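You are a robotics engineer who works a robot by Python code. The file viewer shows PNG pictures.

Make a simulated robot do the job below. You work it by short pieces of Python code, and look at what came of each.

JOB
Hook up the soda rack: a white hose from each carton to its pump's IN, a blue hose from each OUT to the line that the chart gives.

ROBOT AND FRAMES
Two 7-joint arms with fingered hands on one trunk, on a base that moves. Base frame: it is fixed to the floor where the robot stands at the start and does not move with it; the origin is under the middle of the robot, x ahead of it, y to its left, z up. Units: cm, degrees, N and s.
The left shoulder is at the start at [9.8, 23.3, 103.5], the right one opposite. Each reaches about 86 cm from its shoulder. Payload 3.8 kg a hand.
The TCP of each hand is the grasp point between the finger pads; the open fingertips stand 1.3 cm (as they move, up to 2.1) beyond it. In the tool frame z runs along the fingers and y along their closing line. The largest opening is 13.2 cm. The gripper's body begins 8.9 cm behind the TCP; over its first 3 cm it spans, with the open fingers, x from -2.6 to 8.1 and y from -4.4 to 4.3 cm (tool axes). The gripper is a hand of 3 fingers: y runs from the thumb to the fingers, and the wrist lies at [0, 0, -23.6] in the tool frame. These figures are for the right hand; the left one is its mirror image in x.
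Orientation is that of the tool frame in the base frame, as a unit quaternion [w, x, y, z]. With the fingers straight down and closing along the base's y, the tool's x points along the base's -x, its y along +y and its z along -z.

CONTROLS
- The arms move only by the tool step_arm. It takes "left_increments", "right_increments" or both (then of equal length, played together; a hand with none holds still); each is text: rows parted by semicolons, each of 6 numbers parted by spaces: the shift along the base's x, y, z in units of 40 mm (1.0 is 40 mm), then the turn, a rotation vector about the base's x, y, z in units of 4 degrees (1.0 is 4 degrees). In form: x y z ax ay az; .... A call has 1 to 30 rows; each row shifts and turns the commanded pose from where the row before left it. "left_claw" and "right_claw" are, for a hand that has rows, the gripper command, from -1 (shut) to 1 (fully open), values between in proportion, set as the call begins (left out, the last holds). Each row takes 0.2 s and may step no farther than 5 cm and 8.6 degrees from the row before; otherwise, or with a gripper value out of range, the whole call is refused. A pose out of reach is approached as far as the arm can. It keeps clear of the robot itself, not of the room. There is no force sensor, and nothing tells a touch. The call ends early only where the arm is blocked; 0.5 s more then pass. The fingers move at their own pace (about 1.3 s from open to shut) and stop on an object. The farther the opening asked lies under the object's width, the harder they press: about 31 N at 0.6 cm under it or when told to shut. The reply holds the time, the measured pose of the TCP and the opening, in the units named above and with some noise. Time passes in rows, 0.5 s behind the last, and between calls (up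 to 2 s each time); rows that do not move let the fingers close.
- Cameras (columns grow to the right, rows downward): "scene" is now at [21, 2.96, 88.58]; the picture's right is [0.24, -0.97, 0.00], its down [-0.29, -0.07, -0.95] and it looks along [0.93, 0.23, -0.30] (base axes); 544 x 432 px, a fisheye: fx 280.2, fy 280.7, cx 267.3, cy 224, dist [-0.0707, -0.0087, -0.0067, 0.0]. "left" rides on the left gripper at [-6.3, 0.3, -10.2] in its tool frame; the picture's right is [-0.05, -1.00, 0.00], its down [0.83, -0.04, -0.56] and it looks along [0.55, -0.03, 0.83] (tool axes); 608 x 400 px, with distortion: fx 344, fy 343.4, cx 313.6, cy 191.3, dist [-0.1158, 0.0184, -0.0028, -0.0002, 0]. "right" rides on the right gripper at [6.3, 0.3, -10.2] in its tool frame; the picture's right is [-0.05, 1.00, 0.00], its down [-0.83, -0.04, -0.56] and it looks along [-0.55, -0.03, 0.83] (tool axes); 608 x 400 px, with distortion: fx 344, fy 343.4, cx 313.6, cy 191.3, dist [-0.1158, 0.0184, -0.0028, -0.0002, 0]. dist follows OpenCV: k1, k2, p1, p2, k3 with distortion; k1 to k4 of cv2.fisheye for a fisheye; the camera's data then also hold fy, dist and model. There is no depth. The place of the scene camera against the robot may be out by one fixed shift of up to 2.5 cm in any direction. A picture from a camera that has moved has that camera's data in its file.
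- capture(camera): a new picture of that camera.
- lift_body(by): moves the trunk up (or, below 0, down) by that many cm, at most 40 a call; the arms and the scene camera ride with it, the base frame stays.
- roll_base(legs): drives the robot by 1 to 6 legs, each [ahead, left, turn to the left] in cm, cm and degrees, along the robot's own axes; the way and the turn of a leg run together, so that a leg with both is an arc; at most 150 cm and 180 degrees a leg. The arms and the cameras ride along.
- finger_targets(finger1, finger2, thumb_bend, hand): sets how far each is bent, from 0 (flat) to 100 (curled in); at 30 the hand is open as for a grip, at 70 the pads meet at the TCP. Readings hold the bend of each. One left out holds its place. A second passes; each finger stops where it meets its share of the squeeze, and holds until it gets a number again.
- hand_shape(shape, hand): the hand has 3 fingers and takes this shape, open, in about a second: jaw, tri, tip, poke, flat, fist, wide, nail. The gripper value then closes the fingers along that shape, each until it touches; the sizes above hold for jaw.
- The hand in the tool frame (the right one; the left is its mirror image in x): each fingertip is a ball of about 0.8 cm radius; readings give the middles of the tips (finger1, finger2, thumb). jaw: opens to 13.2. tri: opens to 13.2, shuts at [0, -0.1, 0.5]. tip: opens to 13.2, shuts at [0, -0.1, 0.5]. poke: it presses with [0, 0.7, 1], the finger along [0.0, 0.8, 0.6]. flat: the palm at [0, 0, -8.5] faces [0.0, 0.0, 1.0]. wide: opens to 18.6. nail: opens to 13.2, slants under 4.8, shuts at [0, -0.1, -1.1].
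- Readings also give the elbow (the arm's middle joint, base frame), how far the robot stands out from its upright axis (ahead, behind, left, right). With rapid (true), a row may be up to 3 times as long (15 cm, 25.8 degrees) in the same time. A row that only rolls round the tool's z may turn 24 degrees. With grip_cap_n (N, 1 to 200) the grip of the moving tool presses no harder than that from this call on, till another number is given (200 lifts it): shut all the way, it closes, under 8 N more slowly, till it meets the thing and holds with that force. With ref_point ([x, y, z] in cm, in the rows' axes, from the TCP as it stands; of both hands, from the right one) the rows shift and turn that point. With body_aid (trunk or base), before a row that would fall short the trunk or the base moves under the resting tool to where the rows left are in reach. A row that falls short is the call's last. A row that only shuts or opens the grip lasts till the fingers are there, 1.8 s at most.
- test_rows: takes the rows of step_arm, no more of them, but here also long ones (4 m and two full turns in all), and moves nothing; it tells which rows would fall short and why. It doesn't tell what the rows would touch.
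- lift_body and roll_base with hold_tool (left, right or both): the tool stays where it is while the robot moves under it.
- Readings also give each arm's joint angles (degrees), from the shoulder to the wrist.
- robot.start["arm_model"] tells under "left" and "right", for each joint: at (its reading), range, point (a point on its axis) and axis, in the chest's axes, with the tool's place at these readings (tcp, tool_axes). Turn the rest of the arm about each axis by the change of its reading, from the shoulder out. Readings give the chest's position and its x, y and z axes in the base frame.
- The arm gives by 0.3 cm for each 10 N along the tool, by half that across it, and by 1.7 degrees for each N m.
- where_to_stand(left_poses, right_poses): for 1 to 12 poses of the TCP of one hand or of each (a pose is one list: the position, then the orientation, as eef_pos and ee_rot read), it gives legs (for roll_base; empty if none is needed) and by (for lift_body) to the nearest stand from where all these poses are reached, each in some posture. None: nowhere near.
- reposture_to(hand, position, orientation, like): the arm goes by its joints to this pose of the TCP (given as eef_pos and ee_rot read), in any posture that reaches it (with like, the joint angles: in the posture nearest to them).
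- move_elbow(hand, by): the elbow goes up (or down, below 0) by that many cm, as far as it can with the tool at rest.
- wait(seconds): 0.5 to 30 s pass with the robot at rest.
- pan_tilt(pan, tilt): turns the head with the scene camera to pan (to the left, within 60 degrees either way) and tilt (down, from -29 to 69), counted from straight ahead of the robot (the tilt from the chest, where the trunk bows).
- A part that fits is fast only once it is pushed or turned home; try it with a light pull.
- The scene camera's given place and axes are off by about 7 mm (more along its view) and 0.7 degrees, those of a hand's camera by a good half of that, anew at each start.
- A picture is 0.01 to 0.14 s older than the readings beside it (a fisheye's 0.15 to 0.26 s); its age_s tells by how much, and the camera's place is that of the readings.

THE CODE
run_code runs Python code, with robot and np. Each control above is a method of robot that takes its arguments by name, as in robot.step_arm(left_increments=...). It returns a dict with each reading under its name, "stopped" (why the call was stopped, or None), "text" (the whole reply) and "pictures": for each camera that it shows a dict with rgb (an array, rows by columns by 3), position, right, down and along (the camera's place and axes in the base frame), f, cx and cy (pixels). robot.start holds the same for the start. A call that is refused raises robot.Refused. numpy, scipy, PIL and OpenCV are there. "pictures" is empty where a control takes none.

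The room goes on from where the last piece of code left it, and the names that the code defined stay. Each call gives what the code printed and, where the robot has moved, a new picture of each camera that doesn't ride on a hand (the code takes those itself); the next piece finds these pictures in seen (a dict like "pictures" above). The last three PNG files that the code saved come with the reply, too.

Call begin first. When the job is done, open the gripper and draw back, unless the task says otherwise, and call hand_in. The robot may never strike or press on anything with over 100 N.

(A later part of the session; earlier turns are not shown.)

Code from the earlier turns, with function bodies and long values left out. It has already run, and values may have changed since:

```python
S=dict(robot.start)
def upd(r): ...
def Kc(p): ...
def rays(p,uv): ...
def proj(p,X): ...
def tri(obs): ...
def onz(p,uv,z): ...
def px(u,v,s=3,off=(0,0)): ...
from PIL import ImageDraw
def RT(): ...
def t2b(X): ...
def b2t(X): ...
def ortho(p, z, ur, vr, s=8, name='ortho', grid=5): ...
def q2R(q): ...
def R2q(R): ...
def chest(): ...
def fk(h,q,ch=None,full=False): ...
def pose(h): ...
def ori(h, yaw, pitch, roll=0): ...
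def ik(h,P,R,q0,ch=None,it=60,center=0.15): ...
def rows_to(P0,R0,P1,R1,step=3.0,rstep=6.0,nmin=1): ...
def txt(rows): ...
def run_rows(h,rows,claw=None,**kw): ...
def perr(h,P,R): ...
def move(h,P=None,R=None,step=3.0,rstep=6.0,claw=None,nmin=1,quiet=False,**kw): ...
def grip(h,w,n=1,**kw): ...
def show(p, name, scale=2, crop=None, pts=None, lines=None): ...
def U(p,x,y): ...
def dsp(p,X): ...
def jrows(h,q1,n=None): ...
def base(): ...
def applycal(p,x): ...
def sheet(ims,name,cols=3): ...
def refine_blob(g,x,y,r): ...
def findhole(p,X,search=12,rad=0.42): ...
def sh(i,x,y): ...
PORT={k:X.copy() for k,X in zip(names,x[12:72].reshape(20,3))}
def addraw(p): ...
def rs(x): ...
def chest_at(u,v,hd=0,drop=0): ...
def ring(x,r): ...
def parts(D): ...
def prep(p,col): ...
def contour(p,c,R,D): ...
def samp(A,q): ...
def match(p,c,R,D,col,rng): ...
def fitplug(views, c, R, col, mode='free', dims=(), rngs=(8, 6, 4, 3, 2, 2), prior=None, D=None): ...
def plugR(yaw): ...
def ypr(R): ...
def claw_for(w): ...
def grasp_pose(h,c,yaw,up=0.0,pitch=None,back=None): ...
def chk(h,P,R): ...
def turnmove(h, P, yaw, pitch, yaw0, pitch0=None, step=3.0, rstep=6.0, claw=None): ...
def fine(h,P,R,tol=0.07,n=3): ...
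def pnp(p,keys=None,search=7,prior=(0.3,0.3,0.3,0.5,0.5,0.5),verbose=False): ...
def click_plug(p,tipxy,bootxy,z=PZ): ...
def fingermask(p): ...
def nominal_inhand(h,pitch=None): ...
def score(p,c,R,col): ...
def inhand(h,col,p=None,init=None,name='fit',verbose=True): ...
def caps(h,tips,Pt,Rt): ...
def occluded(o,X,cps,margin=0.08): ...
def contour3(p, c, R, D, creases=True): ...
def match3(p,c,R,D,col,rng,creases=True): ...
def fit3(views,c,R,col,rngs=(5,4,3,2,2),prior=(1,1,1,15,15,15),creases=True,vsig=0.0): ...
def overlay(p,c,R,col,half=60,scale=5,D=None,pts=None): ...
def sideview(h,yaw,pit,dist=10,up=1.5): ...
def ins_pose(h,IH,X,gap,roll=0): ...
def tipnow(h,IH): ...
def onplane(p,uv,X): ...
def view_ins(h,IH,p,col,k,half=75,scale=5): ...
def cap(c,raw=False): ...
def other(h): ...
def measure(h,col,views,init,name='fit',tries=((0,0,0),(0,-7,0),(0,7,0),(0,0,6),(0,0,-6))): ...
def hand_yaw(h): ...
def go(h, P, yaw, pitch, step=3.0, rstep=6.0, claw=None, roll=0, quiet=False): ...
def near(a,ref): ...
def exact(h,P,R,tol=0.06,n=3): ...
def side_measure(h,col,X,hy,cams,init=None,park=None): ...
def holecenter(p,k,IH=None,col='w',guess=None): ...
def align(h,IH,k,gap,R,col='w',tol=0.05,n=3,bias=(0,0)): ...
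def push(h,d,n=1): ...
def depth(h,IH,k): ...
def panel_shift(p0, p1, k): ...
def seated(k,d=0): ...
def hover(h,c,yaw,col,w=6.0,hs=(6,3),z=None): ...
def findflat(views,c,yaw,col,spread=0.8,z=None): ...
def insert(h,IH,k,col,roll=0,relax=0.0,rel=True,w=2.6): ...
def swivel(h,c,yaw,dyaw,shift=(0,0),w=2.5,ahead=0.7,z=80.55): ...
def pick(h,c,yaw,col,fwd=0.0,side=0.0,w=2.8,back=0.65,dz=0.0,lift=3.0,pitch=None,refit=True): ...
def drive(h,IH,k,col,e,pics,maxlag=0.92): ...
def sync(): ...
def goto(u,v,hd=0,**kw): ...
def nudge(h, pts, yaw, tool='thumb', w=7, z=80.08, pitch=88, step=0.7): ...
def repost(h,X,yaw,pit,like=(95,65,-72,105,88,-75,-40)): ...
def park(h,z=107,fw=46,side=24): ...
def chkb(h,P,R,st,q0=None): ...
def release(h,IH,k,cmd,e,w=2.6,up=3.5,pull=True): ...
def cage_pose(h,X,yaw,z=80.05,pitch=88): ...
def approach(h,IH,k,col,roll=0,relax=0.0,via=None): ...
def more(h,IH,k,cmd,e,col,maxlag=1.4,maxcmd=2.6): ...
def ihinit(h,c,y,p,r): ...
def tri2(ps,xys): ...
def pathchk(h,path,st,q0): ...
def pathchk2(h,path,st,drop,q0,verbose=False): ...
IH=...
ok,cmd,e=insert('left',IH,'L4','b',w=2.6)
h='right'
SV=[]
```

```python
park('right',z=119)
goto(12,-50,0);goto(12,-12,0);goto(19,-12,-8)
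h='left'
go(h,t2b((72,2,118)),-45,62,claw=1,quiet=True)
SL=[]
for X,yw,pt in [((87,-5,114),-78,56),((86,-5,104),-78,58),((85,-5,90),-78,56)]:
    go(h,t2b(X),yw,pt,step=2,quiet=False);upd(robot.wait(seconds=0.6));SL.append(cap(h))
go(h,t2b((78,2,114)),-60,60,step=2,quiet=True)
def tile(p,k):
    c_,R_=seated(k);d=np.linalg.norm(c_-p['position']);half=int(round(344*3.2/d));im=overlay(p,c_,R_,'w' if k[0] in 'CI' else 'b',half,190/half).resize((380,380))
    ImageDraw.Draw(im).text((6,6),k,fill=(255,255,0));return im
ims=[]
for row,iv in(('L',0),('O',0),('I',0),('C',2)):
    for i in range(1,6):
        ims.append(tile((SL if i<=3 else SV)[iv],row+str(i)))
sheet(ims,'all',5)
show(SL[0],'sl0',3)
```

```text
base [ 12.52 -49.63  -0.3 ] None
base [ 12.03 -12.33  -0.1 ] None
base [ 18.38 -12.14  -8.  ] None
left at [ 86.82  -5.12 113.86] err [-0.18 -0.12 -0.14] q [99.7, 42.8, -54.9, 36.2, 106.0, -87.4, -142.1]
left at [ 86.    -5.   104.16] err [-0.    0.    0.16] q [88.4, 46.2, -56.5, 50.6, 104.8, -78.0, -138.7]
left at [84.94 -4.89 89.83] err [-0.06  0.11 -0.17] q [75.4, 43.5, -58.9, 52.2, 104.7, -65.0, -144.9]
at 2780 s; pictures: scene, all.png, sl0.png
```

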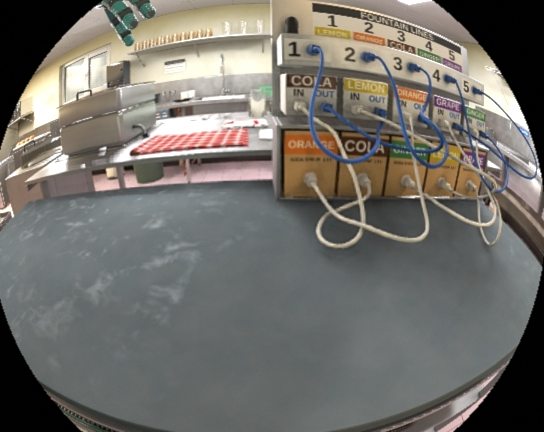

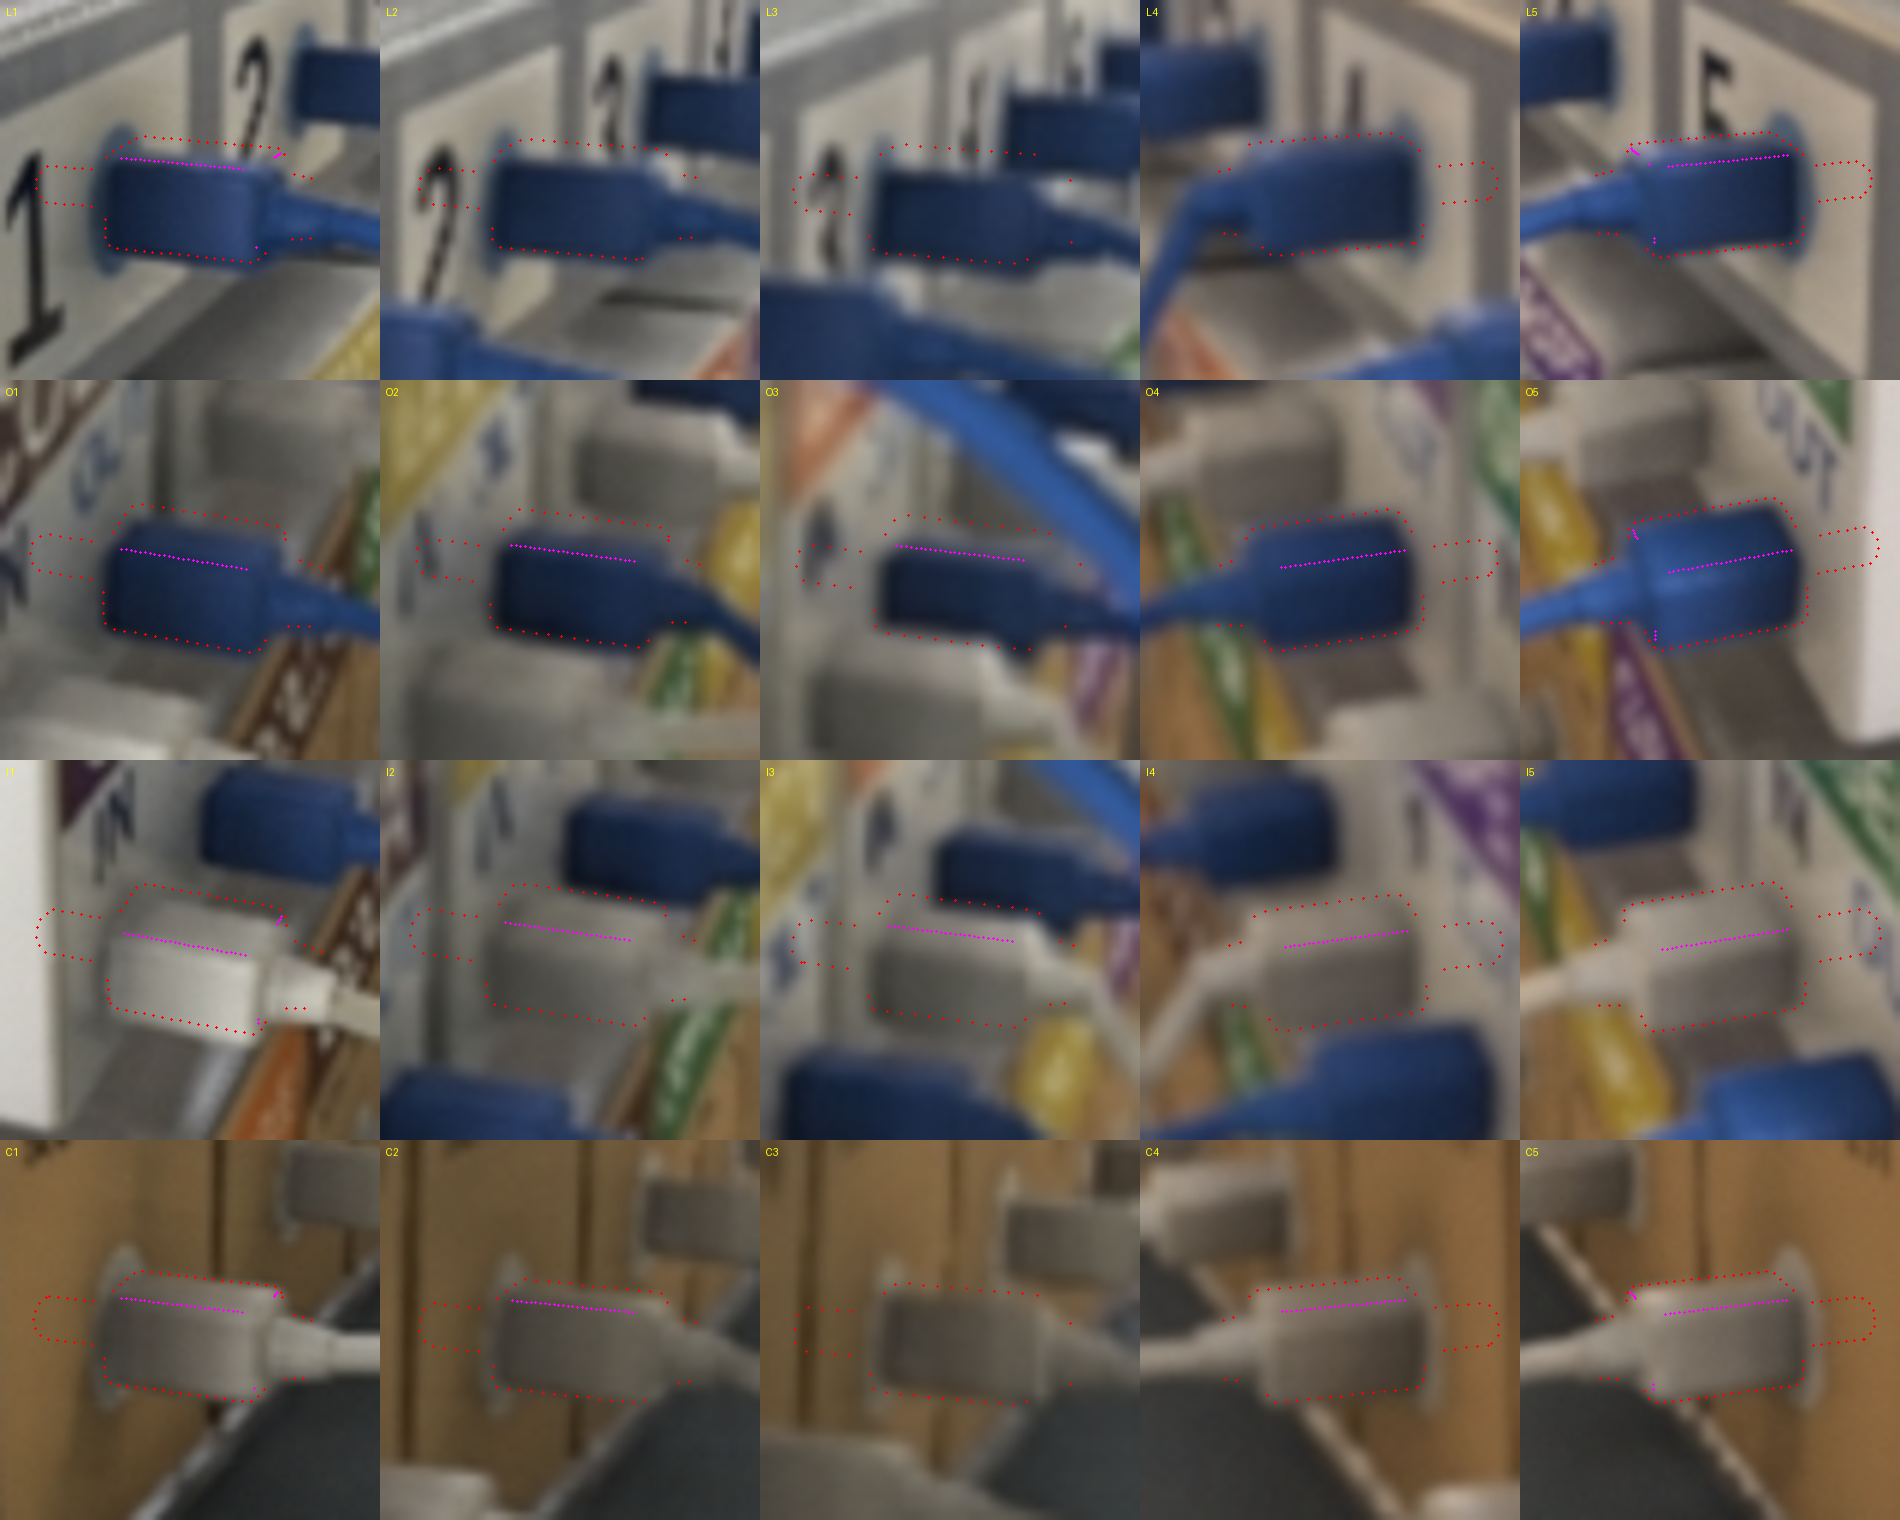

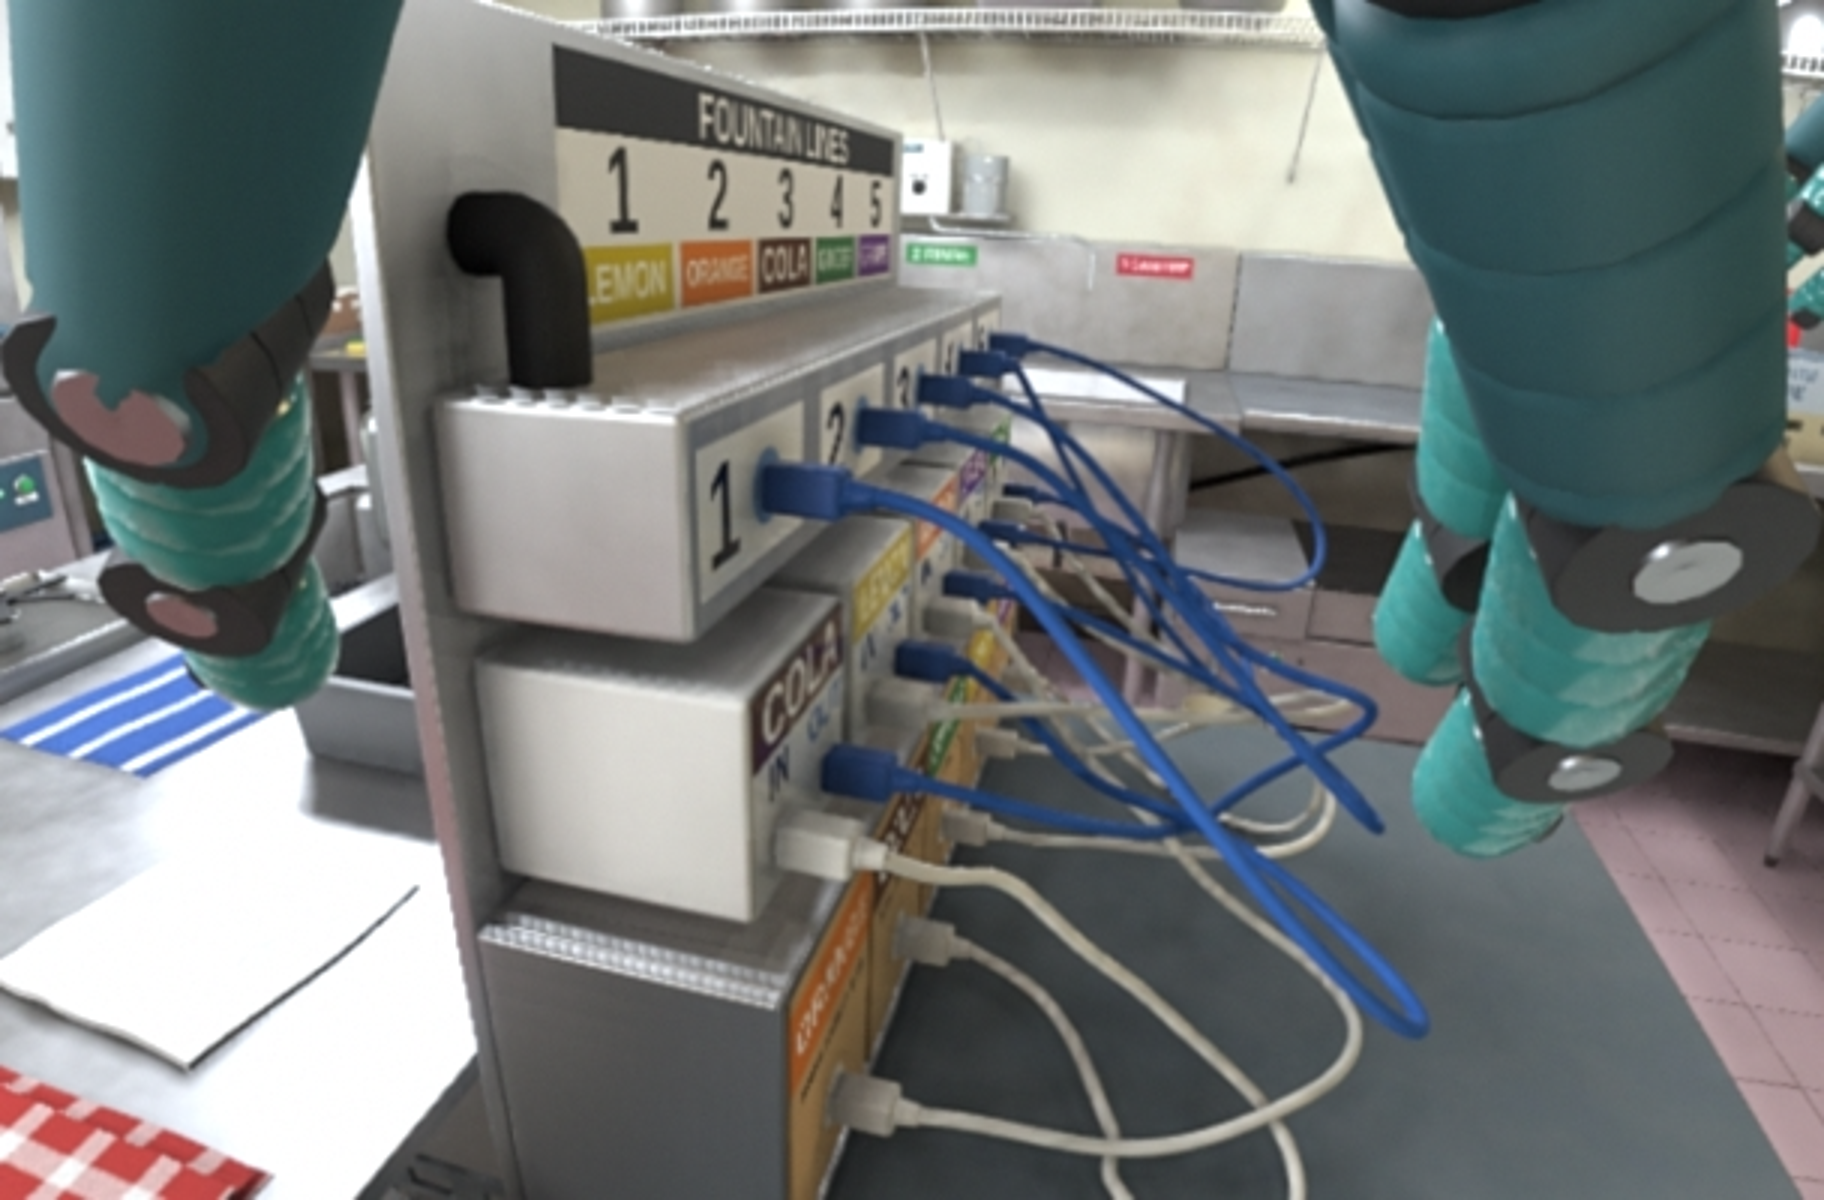

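```python
park('left',z=119)
goto(8,-12,0);goto(8,-55,0)
go('left',t2b((55,-46,106)),0,52,claw=1,quiet=False)
upd(robot.wait(seconds=0.6));pf=cap('left')
go('left',t2b((52,-34,116)),0,62,claw=1,quiet=True)
show(pf,'front',4.2,(110,20,540,330))
ps=cap('scene');show(ps,'front2',5,(90,10,420,250))
```

```text
base [  8.45 -11.94  -0.4 ] None
base [  8.12 -54.69  -0.2 ] None
left at [ 54.92 -46.11 105.95] err [-0.08 -0.11 -0.05] q [98.3, 54.1, -71.2, 126.4, 62.5, -90.5, 3.7]
at 2793 s; pictures: scene, front.png, front2.png
```

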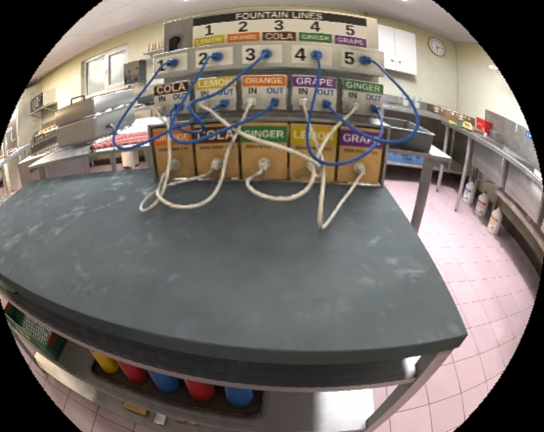

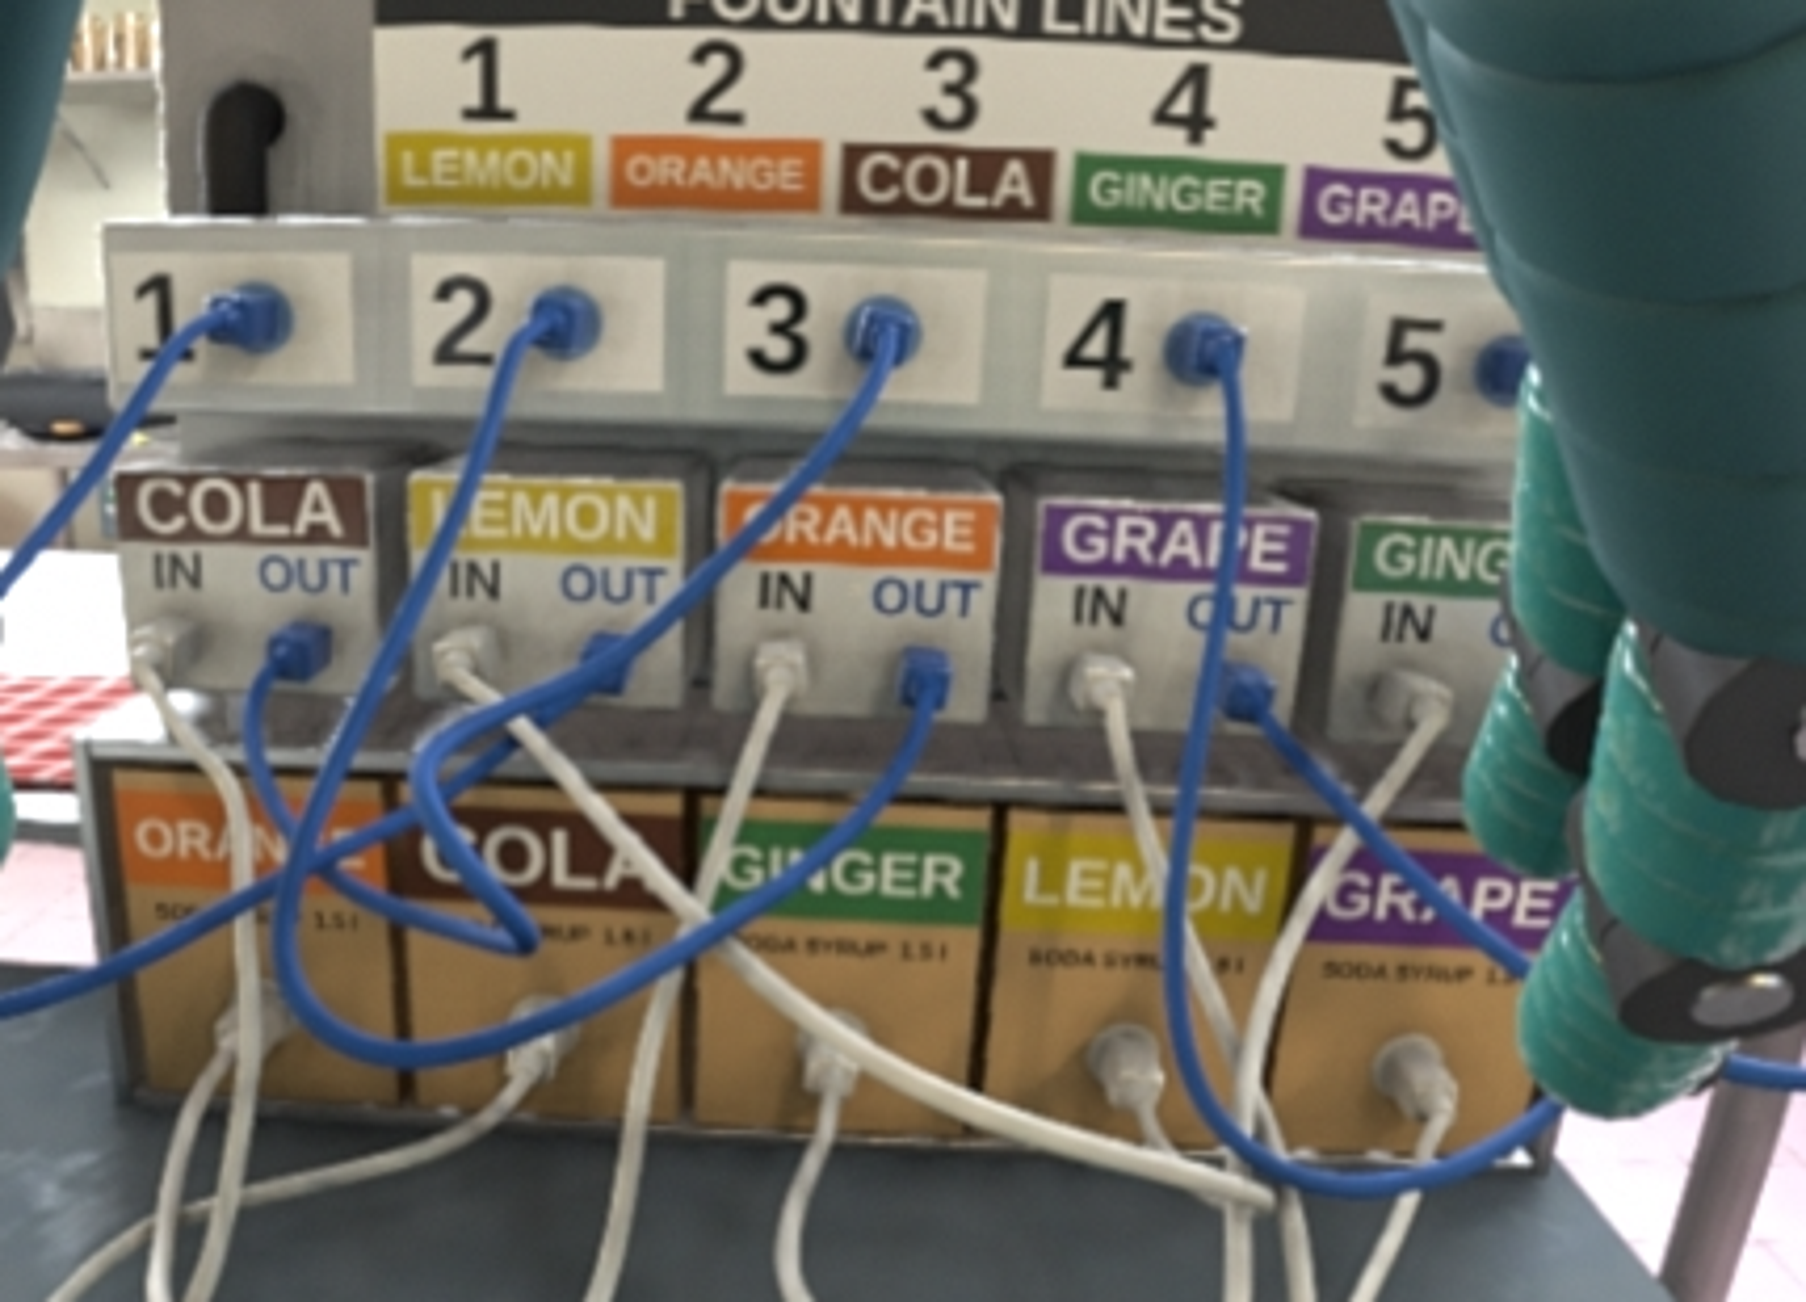

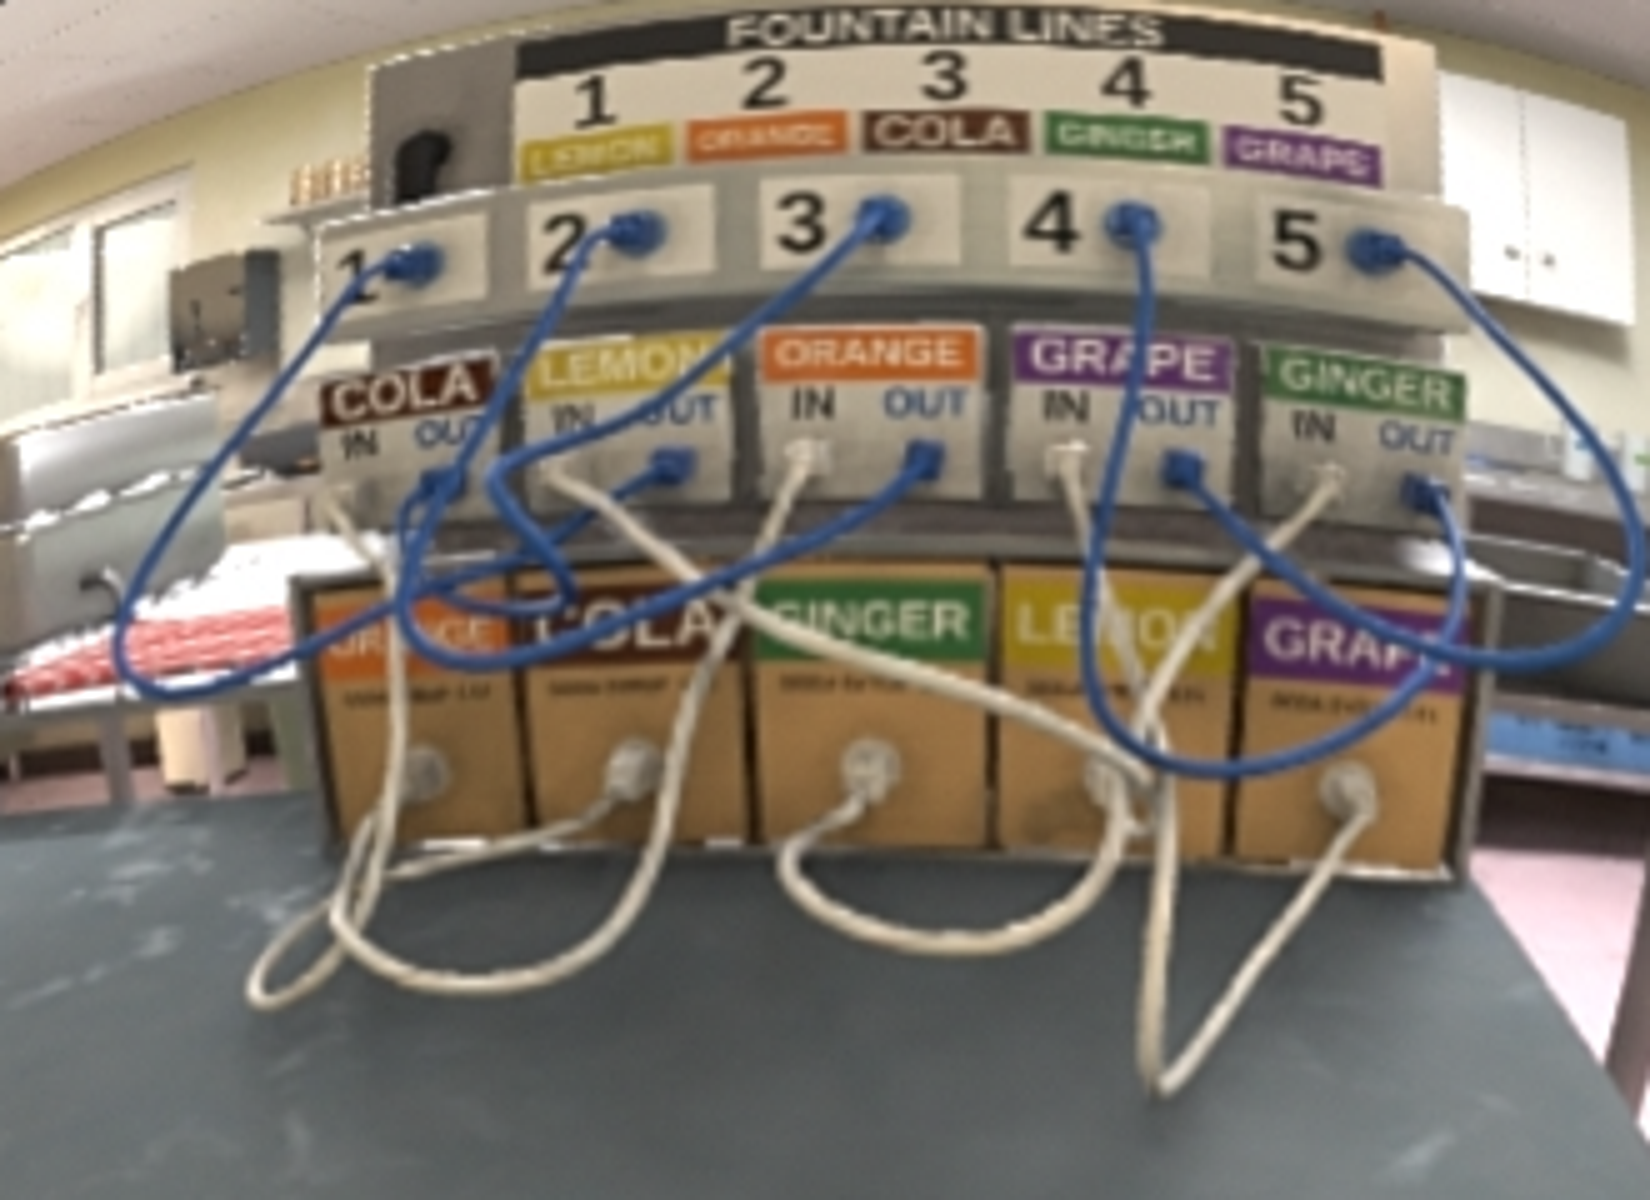

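```python
park('left',z=116)
grip('left',1,n=4);grip('right',1,n=4)
goto(-8,-52,0)
upd(robot.wait(seconds=8))
ps=cap('scene');show(ps,'front2',6,(130,20,390,220))
print(S['left_gripper_width'],S['right_gripper_width'],b2t(pose('left')[0]),b2t(pose('right')[0]))
```

```text
base [ -7.87 -52.29   0.  ] None
13.11 13.09 [ 38.18 -28.3  116.02] [ 37.5  -76.   119.04]
at 2808 s; pictures: scene, front2.png
```

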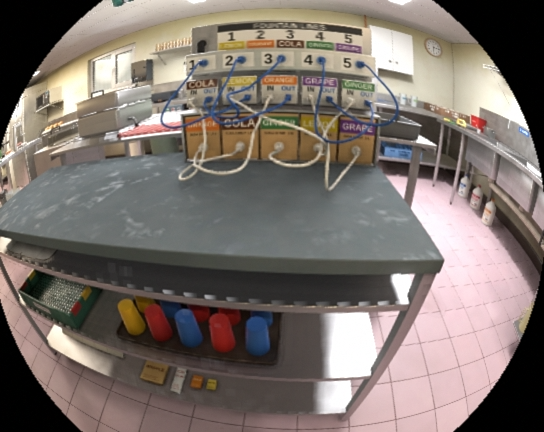

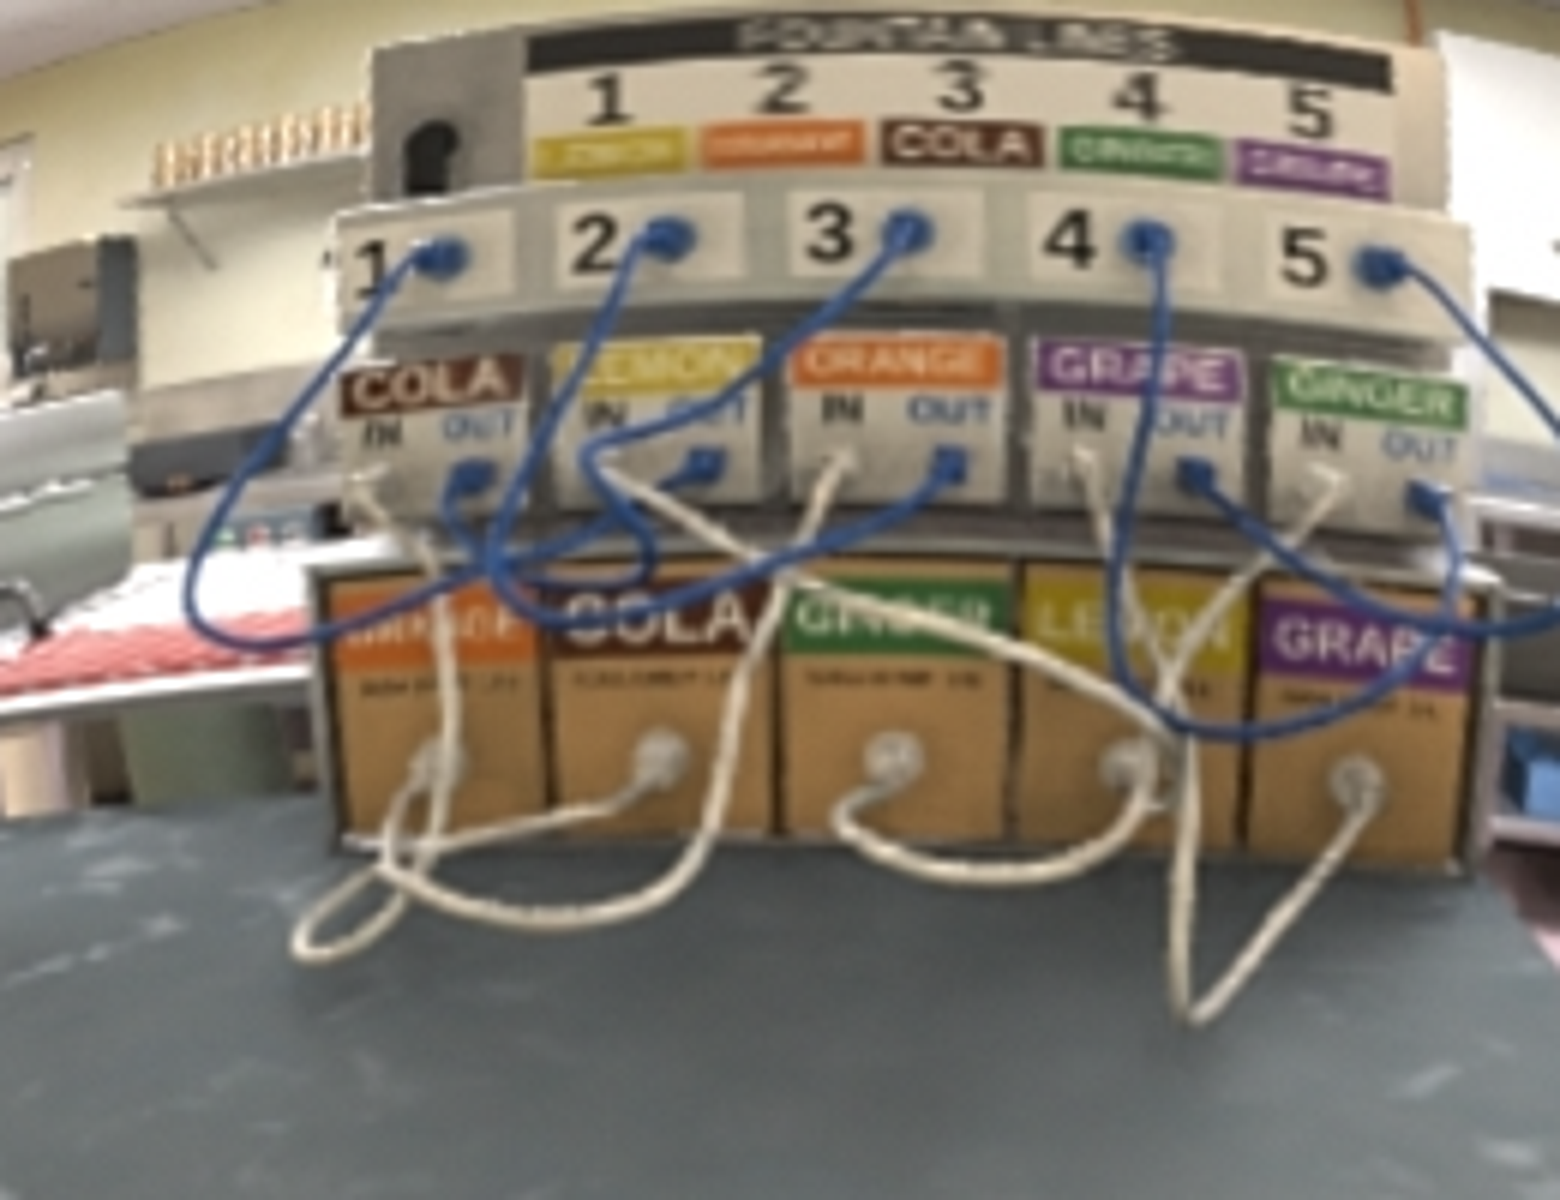

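Request:
hand_in()

```text
Handed in.
```

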